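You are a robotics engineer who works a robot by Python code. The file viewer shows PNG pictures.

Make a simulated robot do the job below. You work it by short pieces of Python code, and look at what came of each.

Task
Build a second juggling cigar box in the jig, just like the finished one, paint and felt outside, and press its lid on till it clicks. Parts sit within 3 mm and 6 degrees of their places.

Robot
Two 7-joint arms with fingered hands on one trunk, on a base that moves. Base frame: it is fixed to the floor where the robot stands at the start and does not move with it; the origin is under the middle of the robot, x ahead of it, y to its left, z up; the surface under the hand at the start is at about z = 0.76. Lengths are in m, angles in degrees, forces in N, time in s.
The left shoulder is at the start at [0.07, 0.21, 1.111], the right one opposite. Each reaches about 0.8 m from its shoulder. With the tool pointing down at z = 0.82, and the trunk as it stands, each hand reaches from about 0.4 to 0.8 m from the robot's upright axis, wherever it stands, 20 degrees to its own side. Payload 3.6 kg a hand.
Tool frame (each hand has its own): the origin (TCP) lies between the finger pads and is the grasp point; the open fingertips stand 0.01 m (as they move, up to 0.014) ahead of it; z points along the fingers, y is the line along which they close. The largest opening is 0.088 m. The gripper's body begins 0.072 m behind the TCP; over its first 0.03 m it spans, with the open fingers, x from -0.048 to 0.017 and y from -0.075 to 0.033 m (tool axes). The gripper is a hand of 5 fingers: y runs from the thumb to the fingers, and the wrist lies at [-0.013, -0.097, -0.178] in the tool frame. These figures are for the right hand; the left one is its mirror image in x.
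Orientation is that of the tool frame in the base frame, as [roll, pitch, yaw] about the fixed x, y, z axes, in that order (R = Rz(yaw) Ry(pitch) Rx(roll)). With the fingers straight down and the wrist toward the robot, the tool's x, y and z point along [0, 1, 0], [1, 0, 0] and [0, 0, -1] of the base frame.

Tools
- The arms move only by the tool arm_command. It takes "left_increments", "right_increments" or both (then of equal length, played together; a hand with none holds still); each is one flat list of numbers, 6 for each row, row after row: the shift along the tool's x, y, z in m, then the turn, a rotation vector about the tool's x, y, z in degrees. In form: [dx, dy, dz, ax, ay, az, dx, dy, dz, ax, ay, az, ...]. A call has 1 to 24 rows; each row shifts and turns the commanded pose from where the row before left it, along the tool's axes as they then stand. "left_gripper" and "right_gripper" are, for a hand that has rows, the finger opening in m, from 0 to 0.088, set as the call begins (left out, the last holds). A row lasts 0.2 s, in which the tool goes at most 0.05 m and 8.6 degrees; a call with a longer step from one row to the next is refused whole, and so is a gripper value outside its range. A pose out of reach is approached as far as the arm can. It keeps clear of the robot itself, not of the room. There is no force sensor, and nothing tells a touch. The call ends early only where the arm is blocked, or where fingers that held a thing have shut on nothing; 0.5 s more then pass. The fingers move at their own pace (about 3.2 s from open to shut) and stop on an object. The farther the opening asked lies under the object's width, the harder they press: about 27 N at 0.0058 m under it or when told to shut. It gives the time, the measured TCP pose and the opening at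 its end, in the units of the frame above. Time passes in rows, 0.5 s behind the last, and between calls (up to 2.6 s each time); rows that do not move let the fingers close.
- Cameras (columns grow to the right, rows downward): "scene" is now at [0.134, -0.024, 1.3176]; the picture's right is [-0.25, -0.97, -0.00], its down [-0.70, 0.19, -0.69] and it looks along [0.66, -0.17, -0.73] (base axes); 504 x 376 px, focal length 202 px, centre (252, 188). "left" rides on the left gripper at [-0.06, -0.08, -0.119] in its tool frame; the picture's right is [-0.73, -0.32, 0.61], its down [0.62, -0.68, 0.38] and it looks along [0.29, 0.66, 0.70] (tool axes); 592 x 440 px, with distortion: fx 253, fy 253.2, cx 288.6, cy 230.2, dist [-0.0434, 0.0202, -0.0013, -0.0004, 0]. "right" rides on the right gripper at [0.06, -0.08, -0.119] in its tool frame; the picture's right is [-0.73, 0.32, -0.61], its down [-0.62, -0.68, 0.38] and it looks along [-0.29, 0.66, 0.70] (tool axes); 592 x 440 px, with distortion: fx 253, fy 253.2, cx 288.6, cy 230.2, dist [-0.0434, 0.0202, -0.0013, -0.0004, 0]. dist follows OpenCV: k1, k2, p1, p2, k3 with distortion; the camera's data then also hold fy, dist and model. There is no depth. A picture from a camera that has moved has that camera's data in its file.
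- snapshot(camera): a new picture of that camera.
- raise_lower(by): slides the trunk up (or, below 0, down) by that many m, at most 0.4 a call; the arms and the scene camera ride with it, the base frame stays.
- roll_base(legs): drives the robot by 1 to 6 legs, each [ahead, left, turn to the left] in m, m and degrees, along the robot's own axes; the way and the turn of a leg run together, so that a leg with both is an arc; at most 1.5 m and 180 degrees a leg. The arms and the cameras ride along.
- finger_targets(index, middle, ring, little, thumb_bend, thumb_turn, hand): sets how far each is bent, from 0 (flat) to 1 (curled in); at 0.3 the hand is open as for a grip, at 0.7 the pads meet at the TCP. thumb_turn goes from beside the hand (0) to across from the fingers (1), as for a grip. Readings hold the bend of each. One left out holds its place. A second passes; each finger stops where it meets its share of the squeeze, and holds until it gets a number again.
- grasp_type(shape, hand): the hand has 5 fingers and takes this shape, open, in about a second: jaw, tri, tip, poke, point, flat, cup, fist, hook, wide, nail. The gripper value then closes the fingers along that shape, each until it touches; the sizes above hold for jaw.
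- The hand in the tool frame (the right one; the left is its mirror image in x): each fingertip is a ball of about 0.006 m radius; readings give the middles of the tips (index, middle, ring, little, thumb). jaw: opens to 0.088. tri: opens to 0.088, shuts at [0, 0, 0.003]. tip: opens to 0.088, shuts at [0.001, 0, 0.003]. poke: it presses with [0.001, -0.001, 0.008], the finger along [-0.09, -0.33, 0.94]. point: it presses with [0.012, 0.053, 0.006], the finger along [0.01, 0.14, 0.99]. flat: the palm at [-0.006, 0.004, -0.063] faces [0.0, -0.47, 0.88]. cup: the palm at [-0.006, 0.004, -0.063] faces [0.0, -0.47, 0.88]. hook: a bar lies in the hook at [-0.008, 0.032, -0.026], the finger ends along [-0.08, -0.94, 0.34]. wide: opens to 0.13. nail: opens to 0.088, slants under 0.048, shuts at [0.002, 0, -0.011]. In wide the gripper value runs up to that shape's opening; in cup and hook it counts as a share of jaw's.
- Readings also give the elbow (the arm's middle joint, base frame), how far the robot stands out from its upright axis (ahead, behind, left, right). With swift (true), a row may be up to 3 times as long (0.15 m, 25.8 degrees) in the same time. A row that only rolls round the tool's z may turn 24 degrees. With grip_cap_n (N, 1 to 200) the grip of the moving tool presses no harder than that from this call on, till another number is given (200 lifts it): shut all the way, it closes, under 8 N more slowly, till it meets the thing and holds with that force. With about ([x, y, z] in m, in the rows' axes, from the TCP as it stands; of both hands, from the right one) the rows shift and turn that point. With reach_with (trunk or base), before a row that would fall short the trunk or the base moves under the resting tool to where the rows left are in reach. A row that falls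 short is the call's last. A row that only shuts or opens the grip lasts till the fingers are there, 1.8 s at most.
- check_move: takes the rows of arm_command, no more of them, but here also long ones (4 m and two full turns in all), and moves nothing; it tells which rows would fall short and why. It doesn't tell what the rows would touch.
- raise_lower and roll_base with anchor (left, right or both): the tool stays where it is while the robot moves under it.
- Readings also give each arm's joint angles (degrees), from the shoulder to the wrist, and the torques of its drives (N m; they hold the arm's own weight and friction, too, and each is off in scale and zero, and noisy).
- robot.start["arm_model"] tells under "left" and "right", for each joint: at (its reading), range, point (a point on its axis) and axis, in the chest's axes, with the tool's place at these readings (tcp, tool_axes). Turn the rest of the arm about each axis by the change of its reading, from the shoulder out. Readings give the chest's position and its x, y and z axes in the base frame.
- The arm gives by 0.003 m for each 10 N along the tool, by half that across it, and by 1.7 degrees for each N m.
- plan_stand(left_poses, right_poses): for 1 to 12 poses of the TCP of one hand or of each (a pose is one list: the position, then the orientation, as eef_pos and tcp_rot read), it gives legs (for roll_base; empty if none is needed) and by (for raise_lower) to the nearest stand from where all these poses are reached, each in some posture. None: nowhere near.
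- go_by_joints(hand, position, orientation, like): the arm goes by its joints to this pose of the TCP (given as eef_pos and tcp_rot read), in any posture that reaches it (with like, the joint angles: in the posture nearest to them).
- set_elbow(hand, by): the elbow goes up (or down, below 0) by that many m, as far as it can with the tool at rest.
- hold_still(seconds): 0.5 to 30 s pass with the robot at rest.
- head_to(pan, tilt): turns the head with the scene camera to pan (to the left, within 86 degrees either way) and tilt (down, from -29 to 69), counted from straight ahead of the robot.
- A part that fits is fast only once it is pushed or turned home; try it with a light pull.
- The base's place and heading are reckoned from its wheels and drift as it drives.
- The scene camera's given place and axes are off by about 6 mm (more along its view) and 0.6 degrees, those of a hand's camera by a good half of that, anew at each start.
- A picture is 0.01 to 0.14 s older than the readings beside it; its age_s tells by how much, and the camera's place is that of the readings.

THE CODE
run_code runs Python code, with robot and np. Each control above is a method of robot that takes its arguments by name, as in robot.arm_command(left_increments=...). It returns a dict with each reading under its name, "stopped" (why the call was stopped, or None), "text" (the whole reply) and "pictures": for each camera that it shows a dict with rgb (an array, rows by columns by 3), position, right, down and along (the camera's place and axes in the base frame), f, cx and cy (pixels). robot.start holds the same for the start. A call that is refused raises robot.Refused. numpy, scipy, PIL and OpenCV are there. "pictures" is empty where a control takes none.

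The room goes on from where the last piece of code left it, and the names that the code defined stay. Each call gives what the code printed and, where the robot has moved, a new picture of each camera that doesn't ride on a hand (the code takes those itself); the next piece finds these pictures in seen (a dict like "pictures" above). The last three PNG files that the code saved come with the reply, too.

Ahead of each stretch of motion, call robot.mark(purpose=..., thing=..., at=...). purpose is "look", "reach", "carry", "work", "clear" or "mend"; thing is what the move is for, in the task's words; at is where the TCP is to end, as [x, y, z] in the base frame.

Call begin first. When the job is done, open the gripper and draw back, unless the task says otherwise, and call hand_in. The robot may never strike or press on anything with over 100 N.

Request:
begin()

```text
The code runs in /workdir/runs/start0.
t: 0.0
left_eef_pos: [0.5602, -0.0961, 1.1808]
left_tcp_rot: [-179.9, -0.1, 90.0]
left_width: 0.0877
left_shape: jaw
left_bend: [0.3, 0.3, 0.3, 0.3, 0.3, 0.97]
left_fingertips: [[-0.0052, 0.0487, 0.0017], [0.0085, 0.0502, 0.0035], [0.0236, 0.0494, 0.0], [0.0354, 0.0479, -0.016], [0.0, -0.0501, 0.001]]
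left_joint angles: [129.1, -3.8, -101.7, 59.8, 97.8, -80.8, 62.8]
left_joint torques: [12.98, 4.09, 3.82, -2.67, -0.26, 0.24, 0.11]
left_elbow: [0.3084, 0.1618, 1.2978]
right_eef_pos: [0.3701, -0.4311, 1.0321]
right_tcp_rot: [-179.9, 0.0, 89.9]
right_width: 0.0881
right_shape: jaw
right_bend: [0.3, 0.3, 0.3, 0.3, 0.3, 0.97]
right_fingertips: [[0.0057, 0.0484, 0.0015], [-0.0091, 0.05, 0.0032], [-0.0234, 0.0501, 0.0001], [-0.0359, 0.0479, -0.0161], [0.0, -0.0503, 0.0008]]
right_joint angles: [-60.9, 73.6, 88.1, 126.2, 86.1, -81.0, 19.9]
right_joint torques: [4.52, 4.74, 4.26, -0.24, -0.28, 0.33, -0.01]
right_elbow: [0.0152, -0.5123, 1.0807]
trunk travel left (down, up): [-0.646, 0.294]
robot x, y, heading: [-0.0008, -0.0031, 0.2]
stands out: [0.625, 0.267, 0.267, 0.575]
chest position: [0.0026, -0.0014, 1.1092]
chest axes: [[1.0, 0.0, -0.002], [0.0, 1.0, 0.002], [0.002, -0.002, 1.0]]
head pan, tilt: [-14.7, 46.5]
at 0 s; pictures: scene
```

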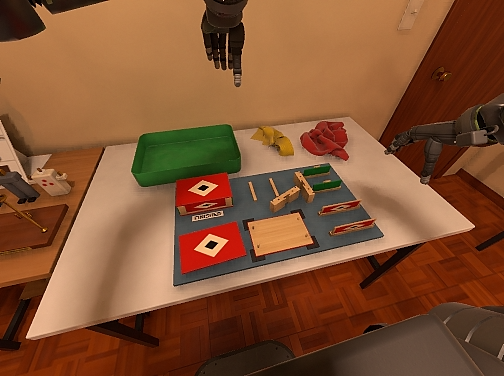

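```python
from PIL import Image
import cv2, json
print(robot.start.keys())
print({k:(v if k!='rgb' else v.shape) for k,v in robot.start['pictures']['scene'].items()})
print(robot.start['arm_model'])
def save(p,name,box=None,s=1):
    im=Image.fromarray(p['rgb'] if isinstance(p,dict) else p)
    if box: im=im.crop(box)
    if s!=1: im=im.resize((int(im.width*s),int(im.height*s)),Image.BICUBIC)
    im.save(name)
S0=robot.start['pictures']['scene']
save(S0,'a.png',(160,150,400,300),5)
r=robot.snapshot(camera='left'); print(r.keys()); L0=r['pictures']['left']; save(L0,'b.png',s=2)
r=robot.snapshot(camera='right'); R0=r['pictures']['right']; save(R0,'c.png',s=2)
print({k:(v if k!='rgb' else v.shape) for k,v in L0.items()})
```

```text
dict_keys(['stopped', 'text', 't', 'left_eef_pos', 'left_tcp_rot', 'left_width', 'left_shape', 'left_bend', 'left_fingertips', 'left_joint angles', 'left_joint torques', 'left_elbow', 'right_eef_pos', 'right_tcp_rot', 'right_width', 'right_shape', 'right_bend', 'right_fingertips', 'right_joint angles', 'right_joint torques', 'right_elbow', 'trunk travel left (down, up)', 'robot x, y, heading', 'stands out', 'chest position', 'chest axes', 'head pan, tilt', 'pictures', 'arm_model'])
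{'position': array([ 0.134 , -0.024 ,  1.3176]), 'right': array([-0.2545, -0.9671, -0.0014]), 'down': array([-0.7033,  0.1861, -0.6861]), 'along': array([ 0.6638, -0.1736, -0.7275]), 'f': 202.2, 'cx': 252.0, 'cy': 188.0, 'age_s': 0.036, 'rgb': (376, 504, 3)}
{'left': {'at': [129.08, -3.78, -101.74, 59.82, 97.8, -80.78, 62.83], 'range': [[-66.0, 170.0], [-23.0, 147.0], [-147.0, 147.0], [2.0, 144.0], [-164.0, 164.0], [-81.0, 81.0], [-172.0, 172.0]], 'point': [[0.0677, 0.1446, 0.0], [0.0677, 0.2125, -0.0001], [0.1389, 0.2065, 0.0579], [0.3073, 0.1642, 0.1876], [0.3682, 0.0951, 0.2201], [0.4586, -0.0786, 0.2492], [0.4918, -0.0787, 0.2054]], 'axis': [[0.0, -1.0, 0.002], [-0.6319, 0.0015, 0.775], [-0.7733, 0.0647, -0.6307], [0.6291, 0.2016, -0.7507], [-0.4568, 0.8773, -0.1472], [-0.7085, -0.4588, -0.5361], [-0.6041, 0.0018, 0.7969]], 'slides': [False, False, False, False, False, False, False], 'tcp': [0.556, -0.0916, 0.0717], 'tool_axes': [[-0.0008, 1.0, -0.0029], [1.0, 0.0008, 0.0029], [0.0029, -0.0029, -1.0]]}, 'right': {'at': [-60.92, 73.59, 88.09, 126.15, 86.09, -80.98, 19.94], 'range': [[-66.0, 170.0], [-23.0, 147.0], [-147.0, 147.0], [2.0, 144.0], [-164.0, 164.0], [-81.0, 81.0], [-172.0, 172.0]], 'point': [[0.0677, -0.1402, 0.0006], [0.0677, -0.2081, 0.0007], [0.045, -0.2964, -0.0118], [0.0169, -0.5106, -0.0282], [0.1035, -0.5065, 0.0166], [0.2688, -0.4394, 0.1027], [0.302, -0.4395, 0.0589]], 'axis': [[0.0, -1.0, 0.002], [-0.4878, 0.0017, 0.873], [-0.2466, -0.9595, -0.1359], [-0.4595, -0.0077, 0.8881], [0.8344, 0.3388, 0.4347], [0.2722, -0.9392, 0.2095], [0.6041, -0.0027, -0.7969]], 'slides': [False, False, False, False, False, False, False], 'tcp': [0.3662, -0.4274, -0.0749], 'tool_axes': [[-0.0005, 1.0, -0.0037], [1.0, 0.0005, 0.0029], [0.0029, -0.0037, -1.0]]}}
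dict_keys(['stopped', 'text', 'taken', 'pictures'])
{'position': array([ 0.4801, -0.1557,  1.2994]), 'right': array([-0.3226, -0.7262, -0.6071]), 'down': array([-0.683 ,  0.6226, -0.3819]), 'along': array([ 0.6554,  0.2916, -0.6969]), 'f': 253.0, 'cx': 288.6, 'cy': 230.2, 'fy': 253.2, 'dist': array([-0.0434,  0.0202, -0.0013, -0.0004,  0.    ]), 'model': 'radial', 'age_s': 0.03, 'rgb': (440, 592, 3)}
at 0 s; pictures: a.png, b.png, c.png
```

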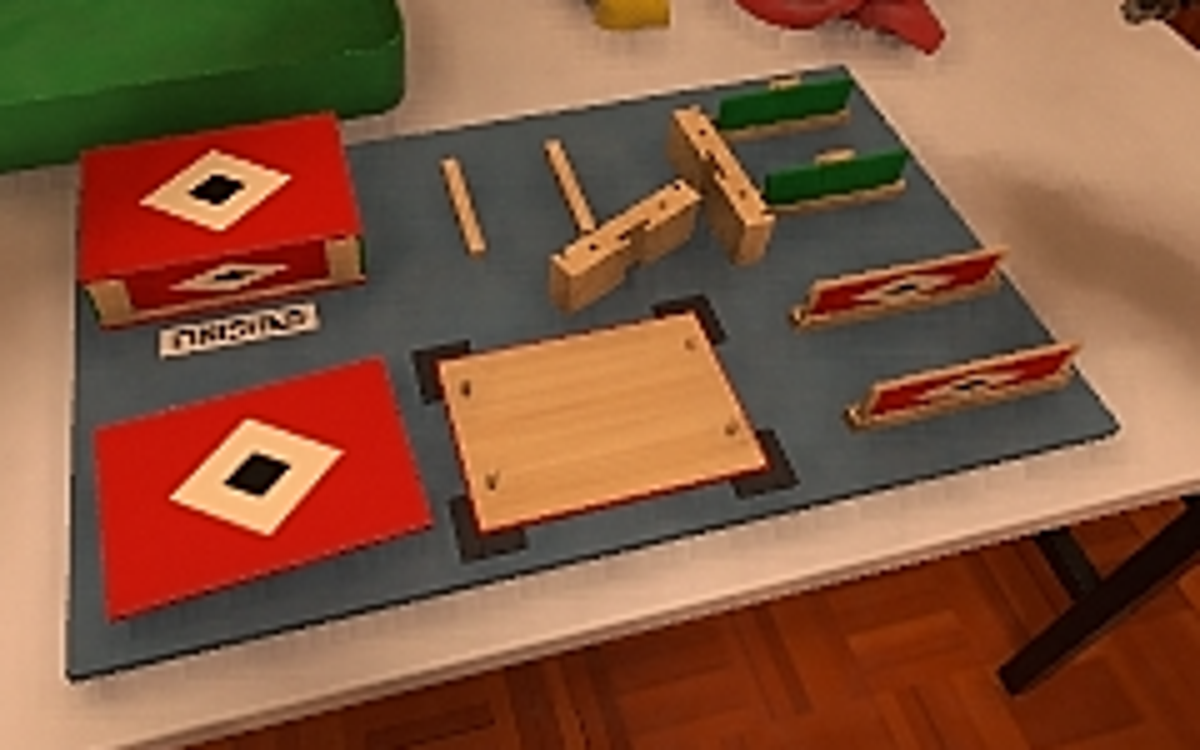

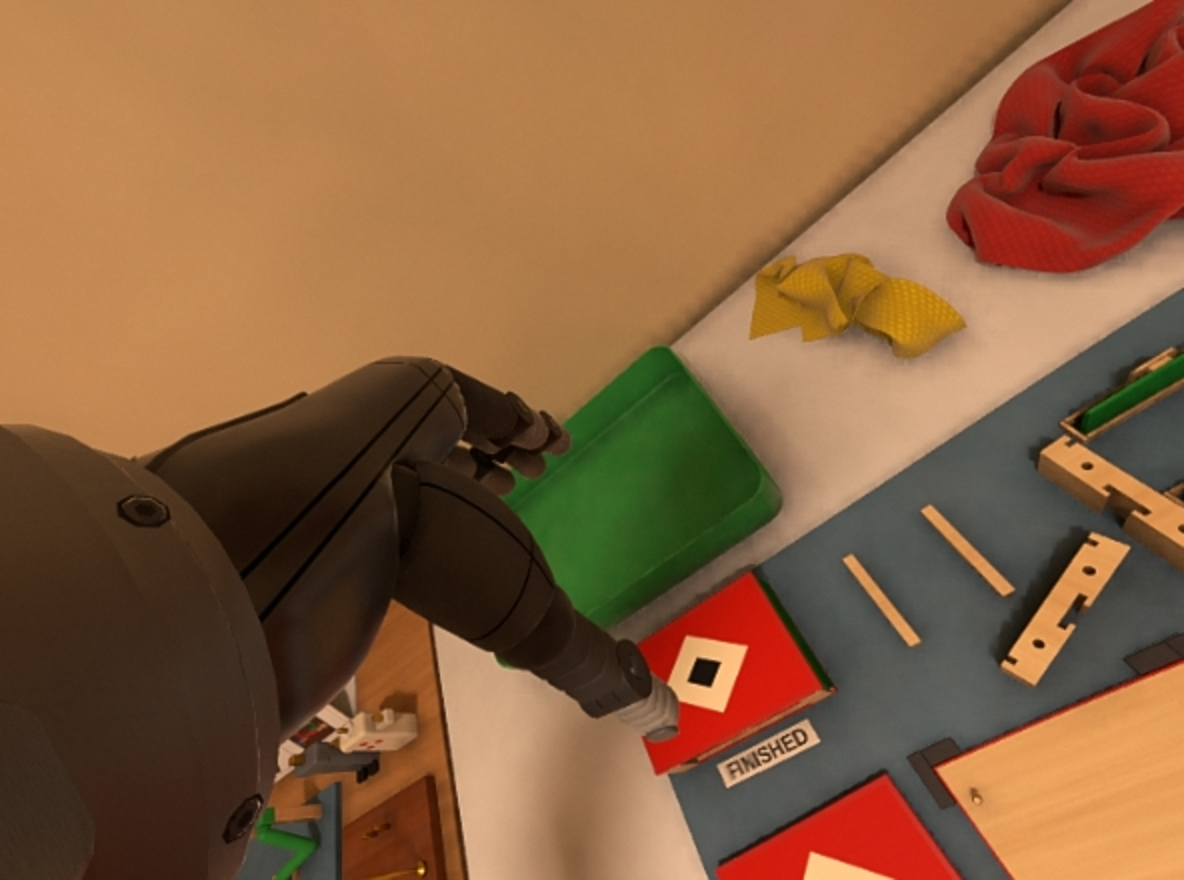

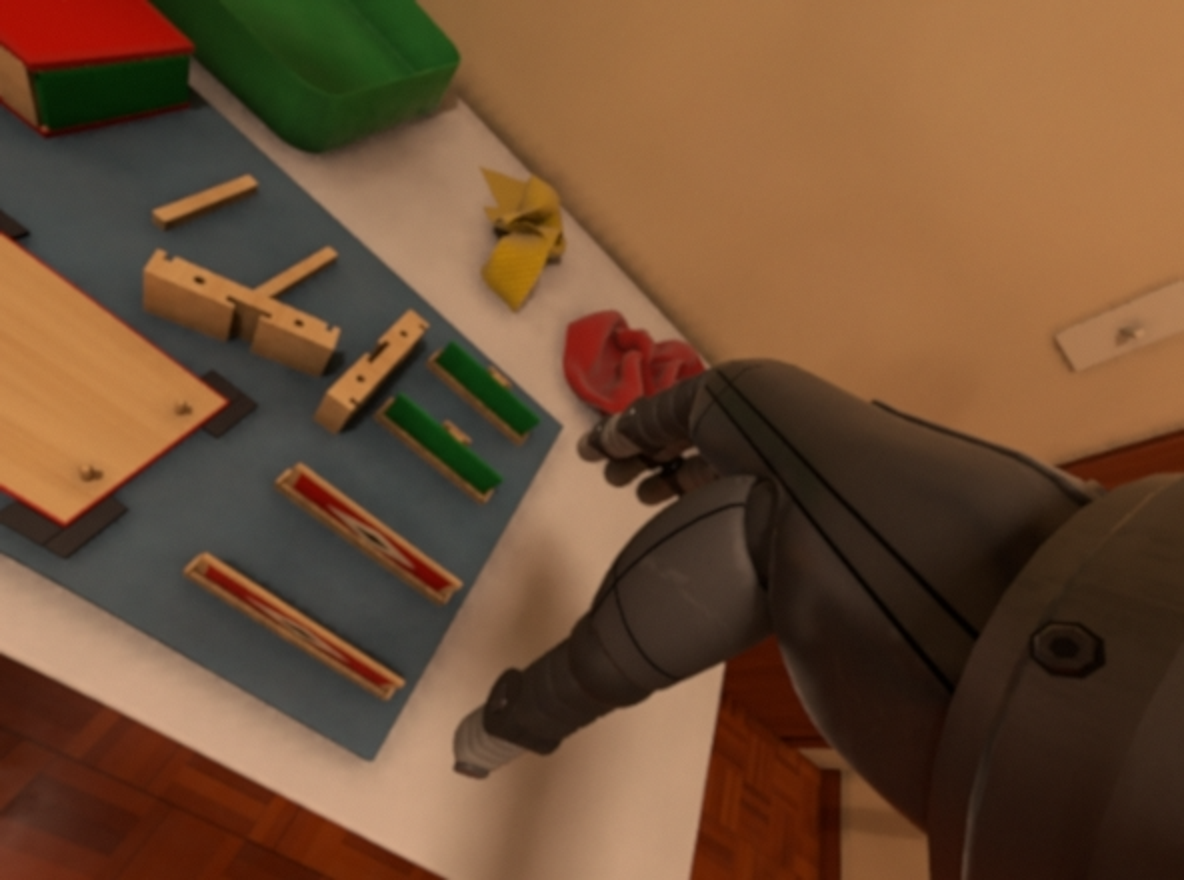

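```python
save(L0,'a.png',(400,160,592,360),6)
save(R0,'b.png',(60,100,290,270),5)
save(R0,'c.png',(0,170,250,380),5)
```

```text
at 0 s; pictures: a.png, b.png, c.png
```

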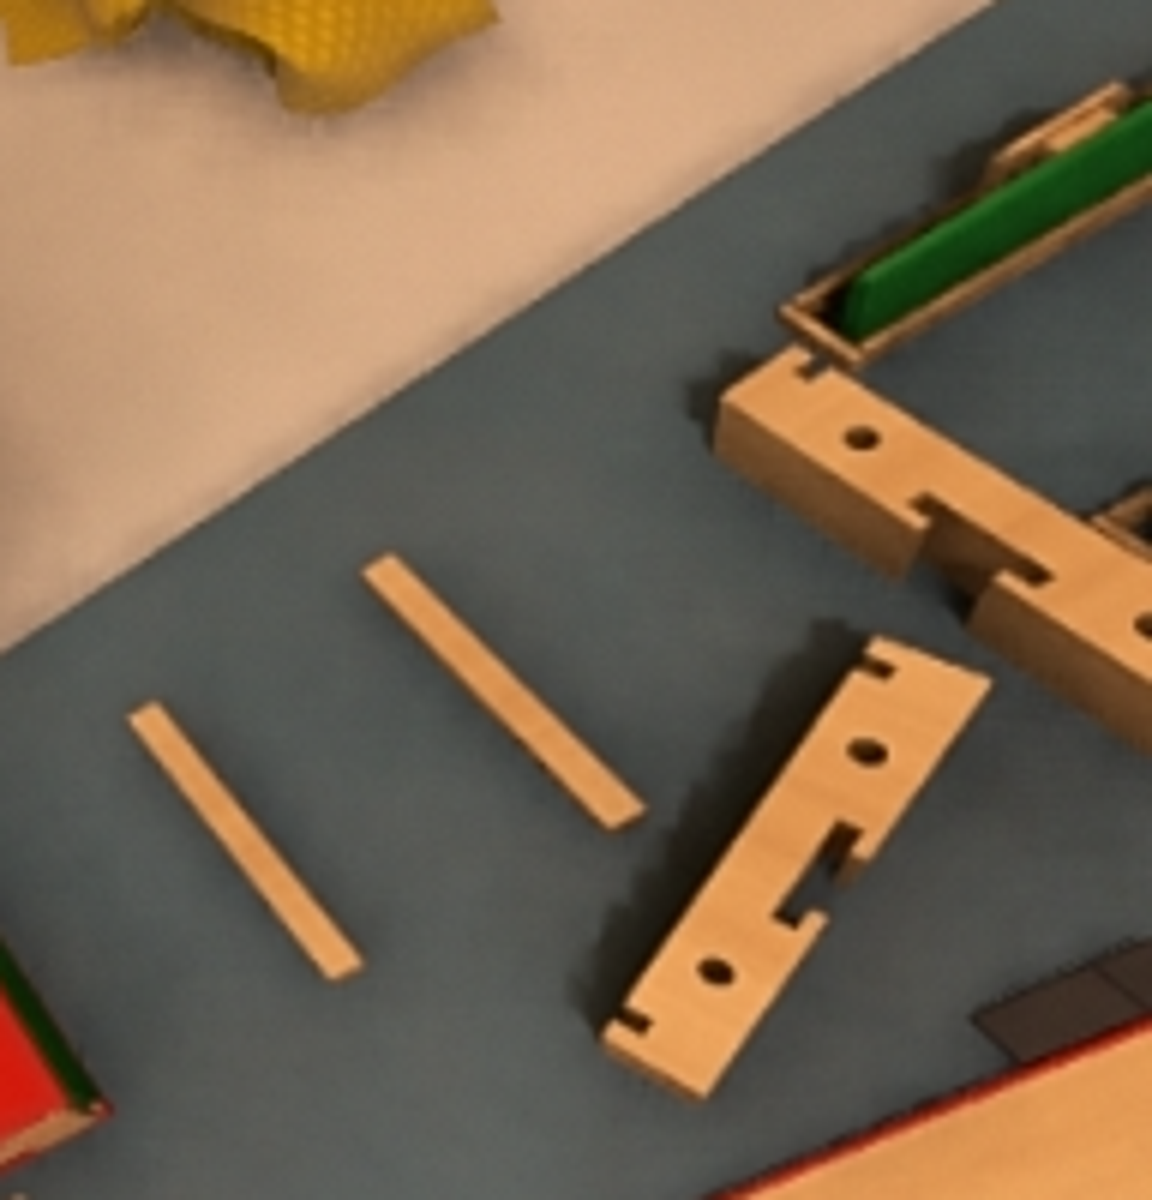

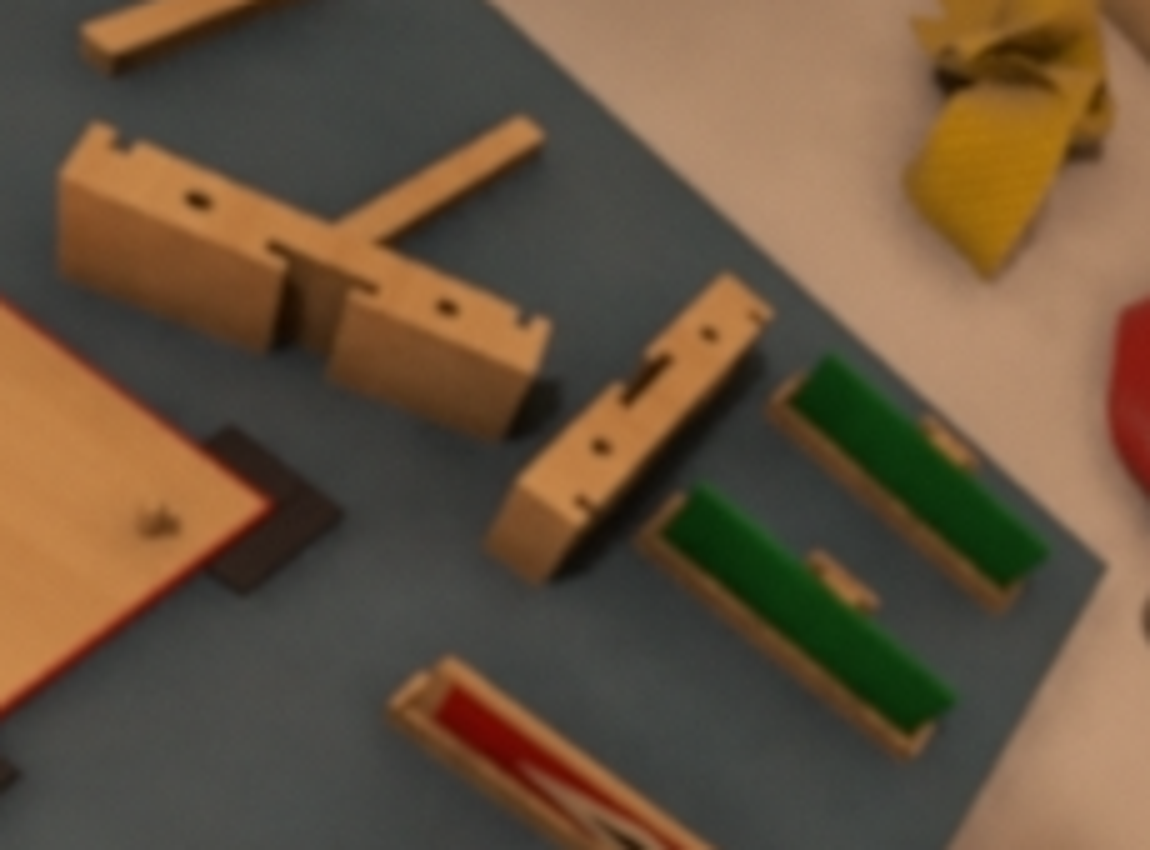

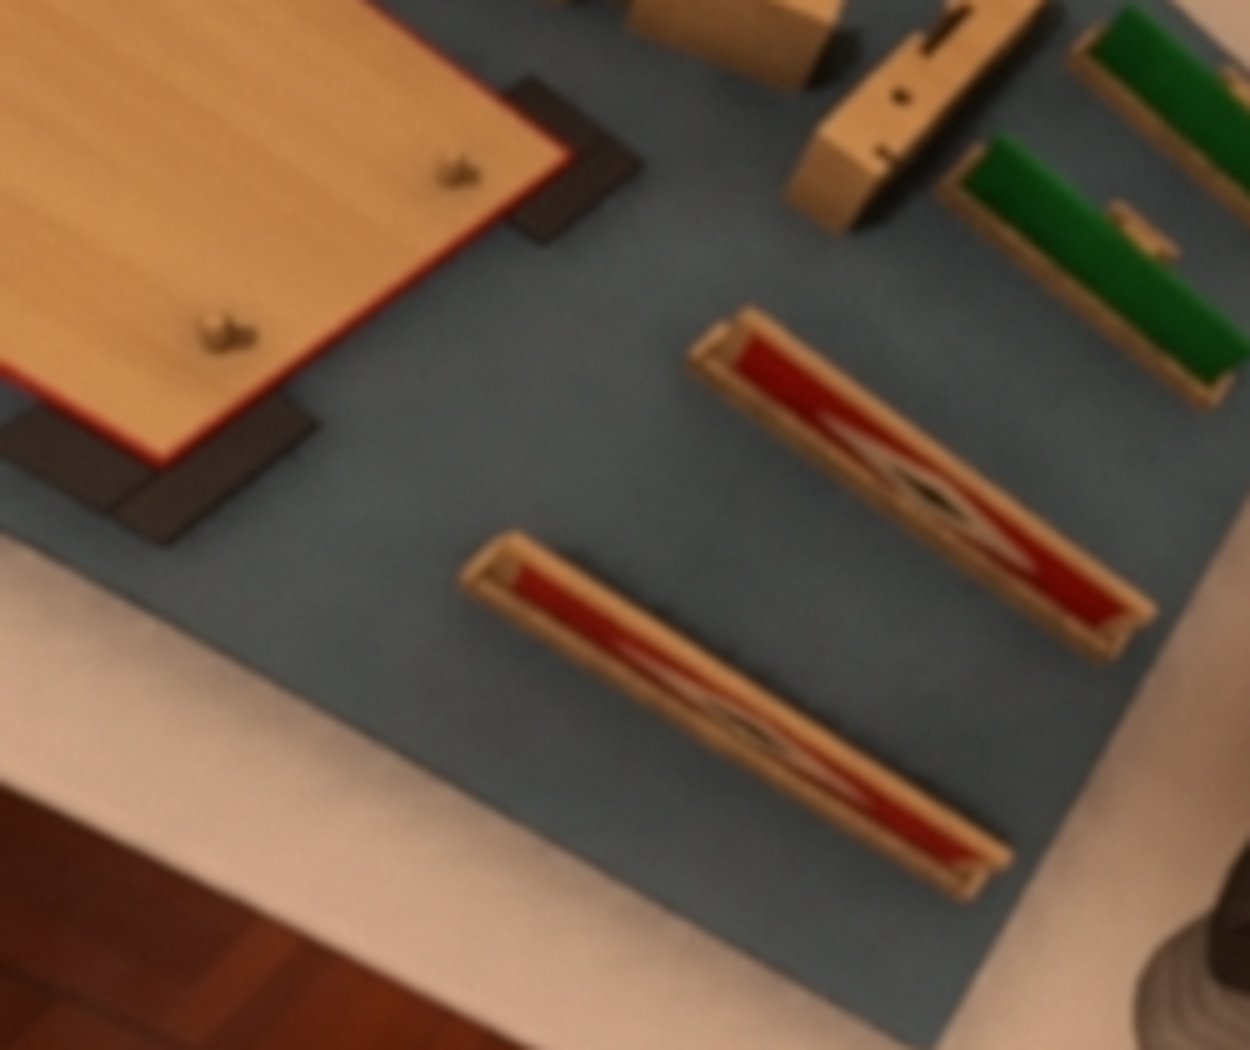

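```python
from scipy.spatial.transform import Rotation as Rot
from scipy.optimize import least_squares
import time
def snap(cam,n=6):
    ps=[robot.snapshot(camera=cam)['pictures'][cam] for i in range(n)]
    p=dict(ps[-1]); st=np.array([q['rgb'] for q in ps],float)
    p['rgb']=st.mean(0).round().astype(np.uint8); p['sd']=st.std(0).mean(); p['f32']=st.mean(0).astype(np.float32); p['cam']=cam
    return p
t0=time.time()
S0=snap('scene');L0=snap('left');R0=snap('right')
print(time.time()-t0,S0['sd'],L0['sd'],R0['sd'])
def camR(p):
    M=np.array([p['right'],p['down'],p['along']]).T
    U,_,V=np.linalg.svd(M); return U@V
def Kd(p):
    return np.array([[p['f'],0,p['cx']],[0,p.get('fy',p['f']),p['cy']],[0,0,1.]]), np.array(p.get('dist',np.zeros(5)),float)
def proj(p,X):
    X=np.atleast_2d(np.array(X,float)); c=(X-p['position'])@camR(p)
    K,d=Kd(p); x=c[:,0]/c[:,2];y=c[:,1]/c[:,2]; r2=x*x+y*y
    k=1+d[0]*r2+d[1]*r2**2+d[4]*r2**3
    xd=x*k+2*d[2]*x*y+d[3]*(r2+2*x*x); yd=y*k+d[2]*(r2+2*y*y)+2*d[3]*x*y
    return np.c_[K[0,0]*xd+K[0,2],K[1,1]*yd+K[1,2]]
def ray(p,uv):
    K,d=Kd(p); uv=np.array(uv,float).reshape(-1,1,2)
    n=cv2.undistortPointsIter(uv,K,d,None,None,(3,50,1e-9)).reshape(-1,2) if hasattr(cv2,'undistortPointsIter') else cv2.undistortPoints(uv,K,d).reshape(-1,2)
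    v=np.c_[n,np.ones(len(n))]@camR(p).T
    return v/np.linalg.norm(v,axis=1)[:,None]
def onz(p,uv,z):
    v=ray(p,uv); return p['position']+v*((z-p['position'][2])/v[:,2])[:,None]
def tri(obs):
    A=np.zeros((3,3));b=np.zeros(3)
    for p,uv in obs:
        v=ray(p,uv)[0];M=np.eye(3)-np.outer(v,v);A+=M;b+=M@p['position']
    X=np.linalg.solve(A,b)
    return X,[np.round(proj(p,X)[0]-uv,1) for p,uv in obs]
def ortho(p,z,xr,yr,res=0.0005,grid=0.02):
    xs=np.arange(xr[1],xr[0],-res); ys=np.arange(yr[1],yr[0],-res)
    Xg,Yg=np.meshgrid(xs,ys,indexing='ij')
    P=np.c_[Xg.ravel(),Yg.ravel(),np.full(Xg.size,z)]
    uv=proj(p,P).reshape(len(xs),len(ys),2).astype(np.float32)
    im=cv2.remap(p['rgb'],uv[...,0],uv[...,1],cv2.INTER_CUBIC)
    if grid:
        ov=im.copy()
        for x in np.arange(np.ceil(xr[0]/grid)*grid,xr[1],grid):
            i=int(round((xr[1]-x)/res)); cv2.line(ov,(0,i),(im.shape[1],i),(0,255,255),1)
        for y in np.arange(np.ceil(yr[0]/grid)*grid,yr[1],grid):
            j=int(round((yr[1]-y)/res)); cv2.line(ov,(j,0),(j,im.shape[0]),(0,255,255),1)
        im=cv2.addWeighted(ov,0.25,im,0.75,0)
        for x in np.arange(np.ceil(xr[0]/grid)*grid,xr[1],grid):
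            i=int(round((xr[1]-x)/res)); cv2.putText(im,'%.0f'%(x*1000),(0,i),0,0.4,(255,255,255),1)
        for y in np.arange(np.ceil(yr[0]/grid)*grid,yr[1],grid):
            j=int(round((yr[1]-y)/res)); cv2.putText(im,'%.0f'%(y*1000),(j-12,12),0,0.4,(255,255,255),1)
    return im
def crop(p,name,box,s,step=10,gain=1.0):
    x0,y0,x1,y1=box
    M=np.array([[s,0,-x0*s],[0,s,-y0*s]],float)
    im=cv2.warpAffine(p.get('f32',p['rgb'].astype(np.float32)),M,(int((x1-x0)*s),int((y1-y0)*s)),flags=cv2.INTER_CUBIC)
    im=np.clip(im*gain,0,255).astype(np.uint8)
    for x in range(-(-x0//step)*step,x1,step):
        cv2.line(im,(int((x-x0)*s),0),(int((x-x0)*s),8),(255,255,255),1); cv2.putText(im,str(x),(int((x-x0)*s)-12,20),0,0.4,(255,255,255),1)
    for y in range(-(-y0//step)*step,y1,step):
        cv2.line(im,(0,int((y-y0)*s)),(8,int((y-y0)*s)),(255,255,255),1); cv2.putText(im,str(y),(10,int((y-y0)*s)+4),0,0.4,(255,255,255),1)
    if name: Image.fromarray(im).save(name)
    return im
np.set_printoptions(precision=4,suppress=True,linewidth=150)
fL=lambda x,y:np.array([400+x/6-.5,160+y/6-.5]); fR=lambda x,y:np.array([60+x/5-.5,100+y/5-.5]); fS=lambda x,y:np.array([160+x/5-.5,150+y/5-.5]); fR2=lambda x,y:np.array([x/5-.5,170+y/5-.5])
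print('A hole1',tri([(L0,fL(716,971)),(R0,fR(198,200)),(S0,fS(594,246))]))
print('A hole2',tri([(L0,fL(866,751)),(R0,fR(447,307)),(S0,fS(663,201))]))
print('B hole far',tri([(L0,fL(861,437)),(R0,fR(709,334)),(S0,fS(702,131))]))
print('base FR',tri([(R0,fR2(574,154)),(S0,fS(695,311))]))
print('base NR',tri([(R0,fR2(162,466)),(S0,fS(769,467))]))
print('base FL',tri([(L0,np.array([933,767])/2-.5),(S0,fS(438,361))]))
print('mat NR',tri([(R0,np.array([372,759])/2-.5),(S0,fS(1120,429))]))
print('mat FR',tri([(R0,fR(1106,565)),(S0,fS(843,65))]))
save(ortho(S0,0.765,(0.26,0.72),(-0.38,0.2),0.0005),'a.png')
```

```text
5.66812539100647 0.7120588869478888 6.738482073064006 3.504528920863264
A hole1 (array([ 0.5128, -0.2099,  0.8203]), [array([1.9, 0.8]), array([ 4.1, -3.9]), array([0. , 1.9])])
A hole2 (array([ 0.5365, -0.2667,  0.8206]), [array([2.3, 0. ]), array([ 3.5, -4.2]), array([-0. ,  2.1])])
B hole far (array([ 0.594 , -0.3206,  0.8193]), [array([ 1.5, -0.5]), array([ 2.5, -3.4]), array([0., 2.])])
base FR (array([ 0.4707, -0.2699,  0.7863]), [array([ 2.3, -3.8]), array([0.9, 1.7])])
base NR (array([ 0.3578, -0.2676,  0.7856]), [array([ 3.2, -5.6]), array([1.5, 1.9])])
base FL (array([ 0.4799, -0.0984,  0.7909]), [array([ 0.2, -0. ]), array([-0.1, -0. ])])
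mat NR (array([ 0.3305, -0.4825,  0.7834]), [array([ 0.4, -4.2]), array([1.6, 1. ])])
mat FR (array([ 0.6796, -0.4944,  0.775 ]), [array([ 2. , -2.4]), array([0.3, 1.6])])
at 0 s; pictures: a.png
```

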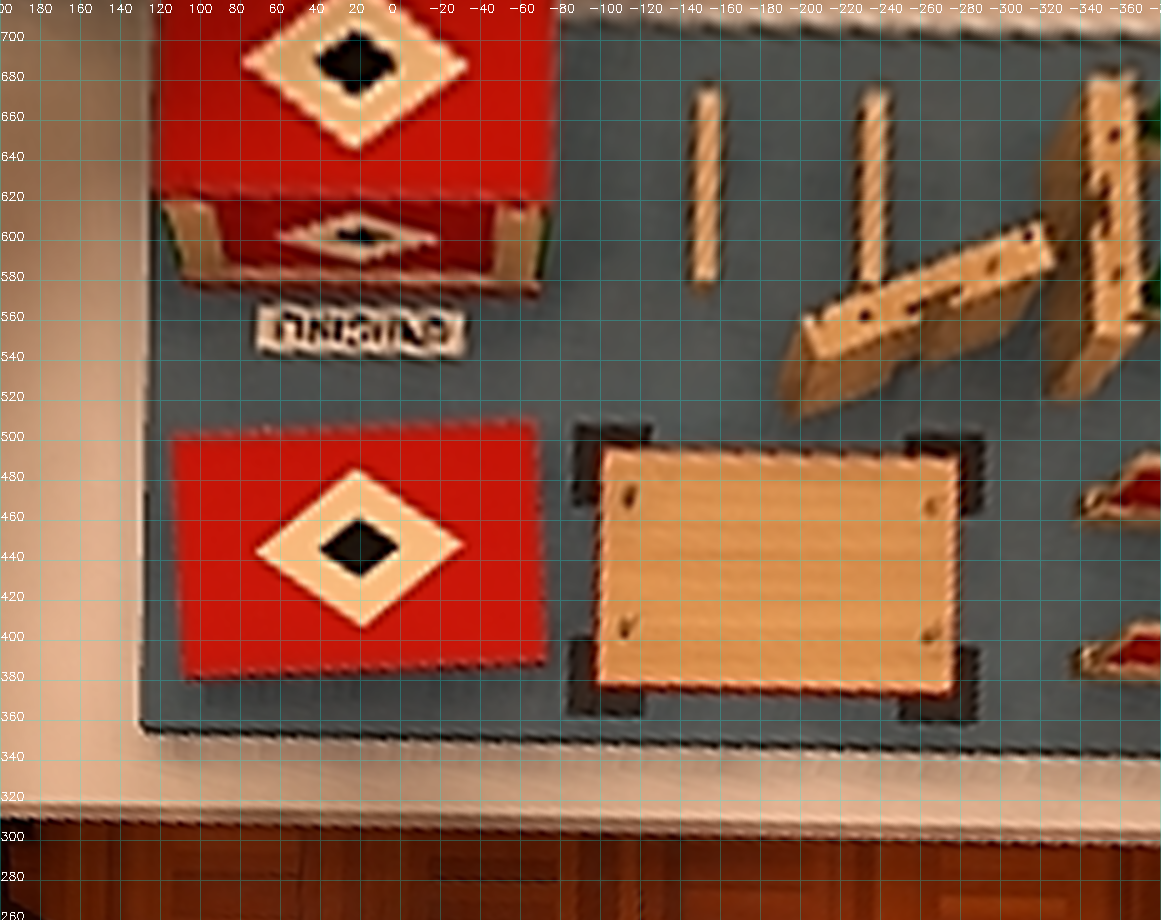

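```python
crop(L0,'a.png',(400,160,592,360),6)
crop(L0,'b.png',(300,270,592,440),4.5)
crop(R0,'c.png',(0,0,200,200),6)
```

```text
at 0 s; pictures: a.png, b.png, c.png
```

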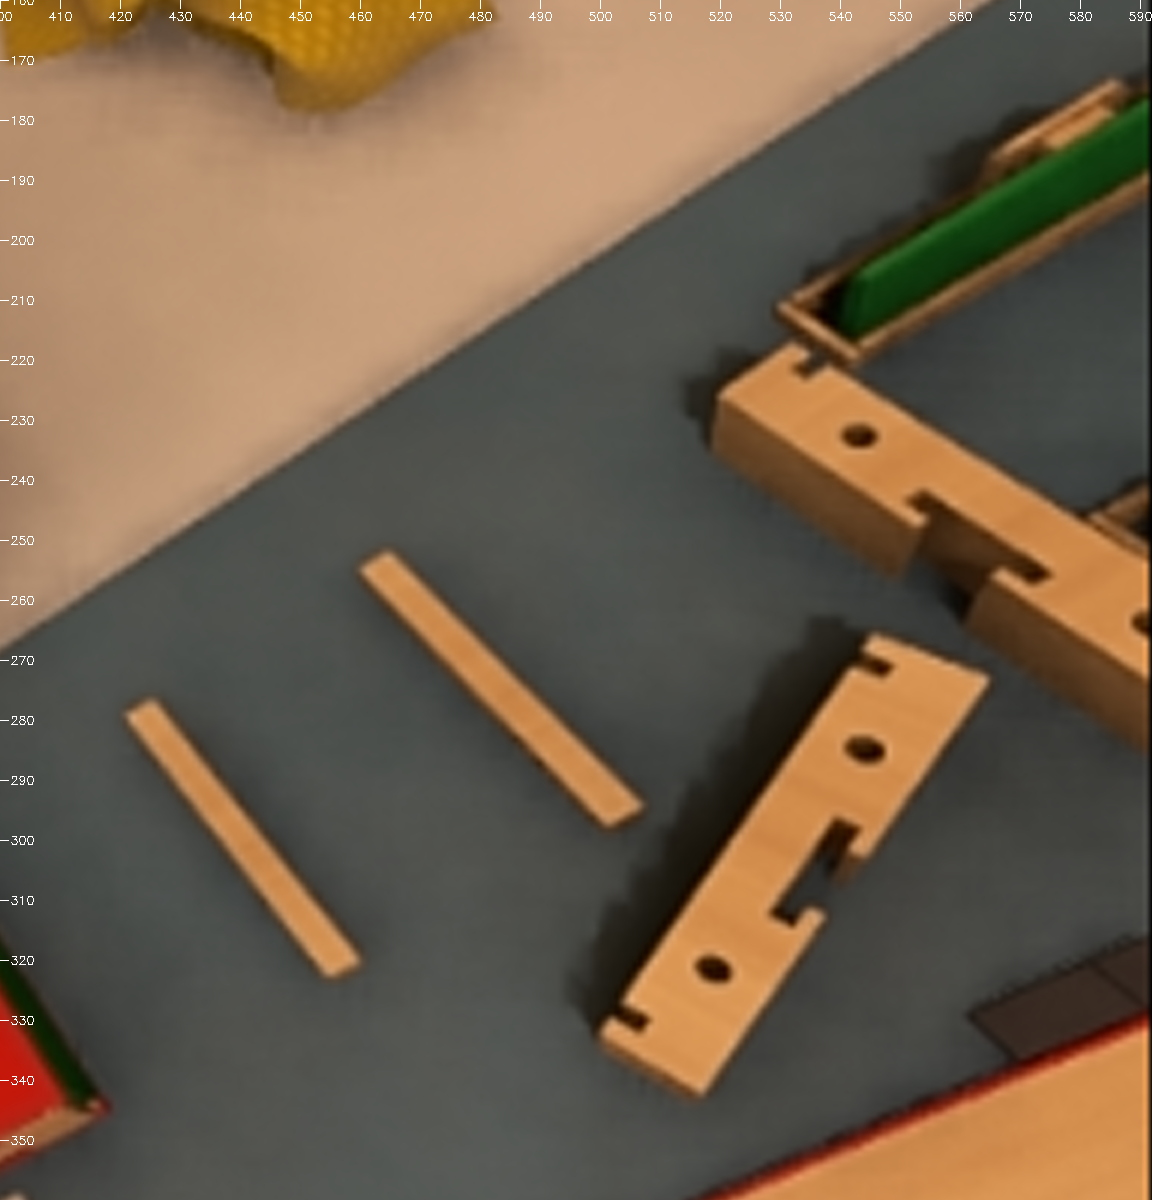

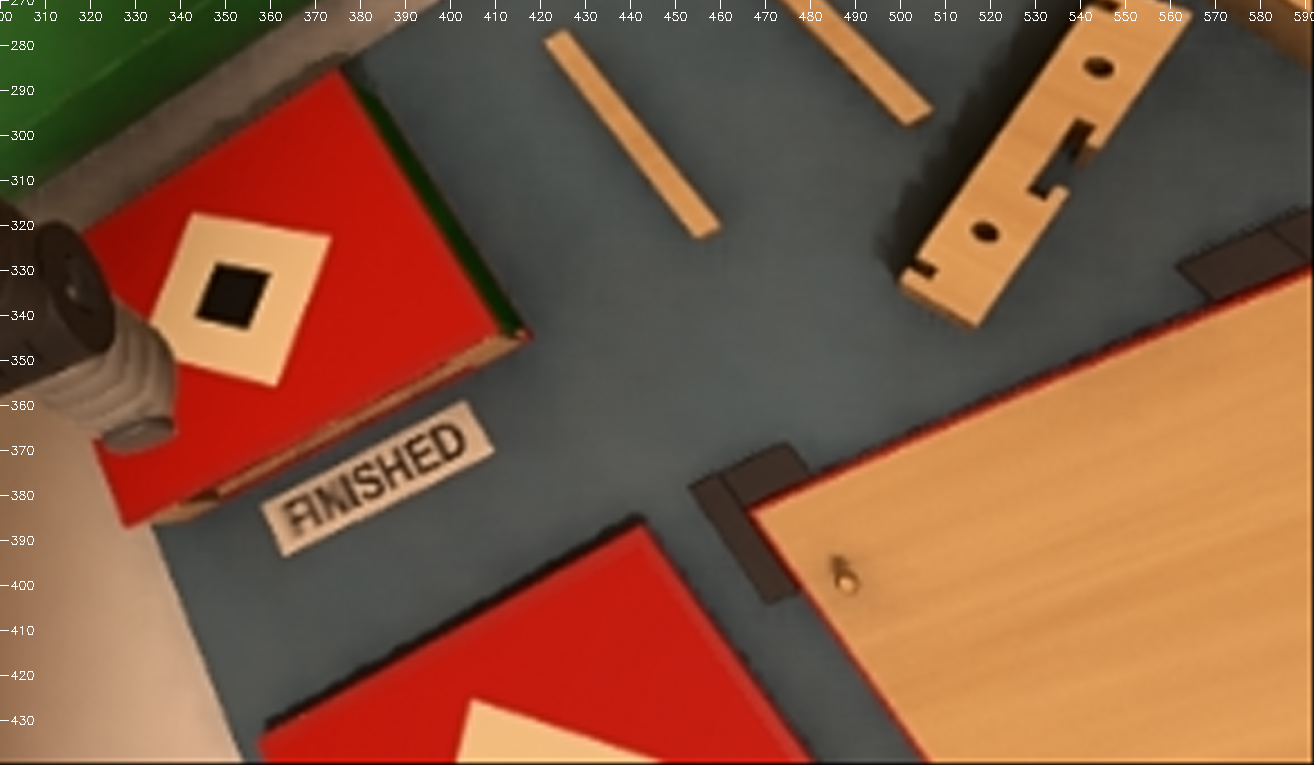

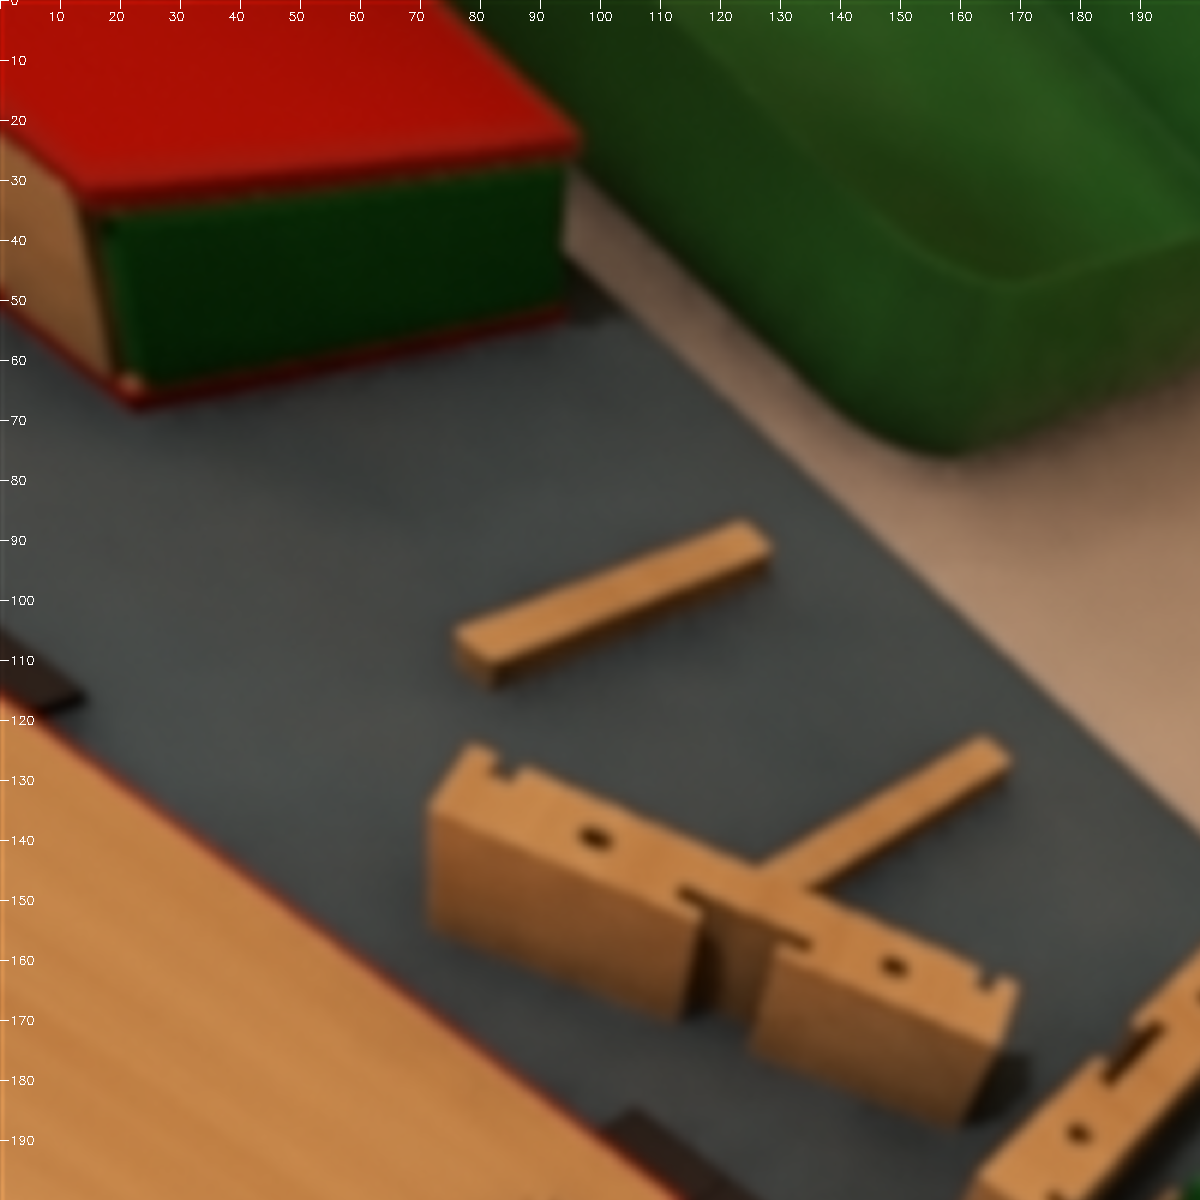

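```python
crop(S0,'a.png',(165,160,285,290),9)
crop(S0,'b.png',(260,155,390,260),9)
crop(R0,'c.png',(130,140,290,310),7,gain=1.3)
```

```text
at 0 s; pictures: a.png, b.png, c.png
```

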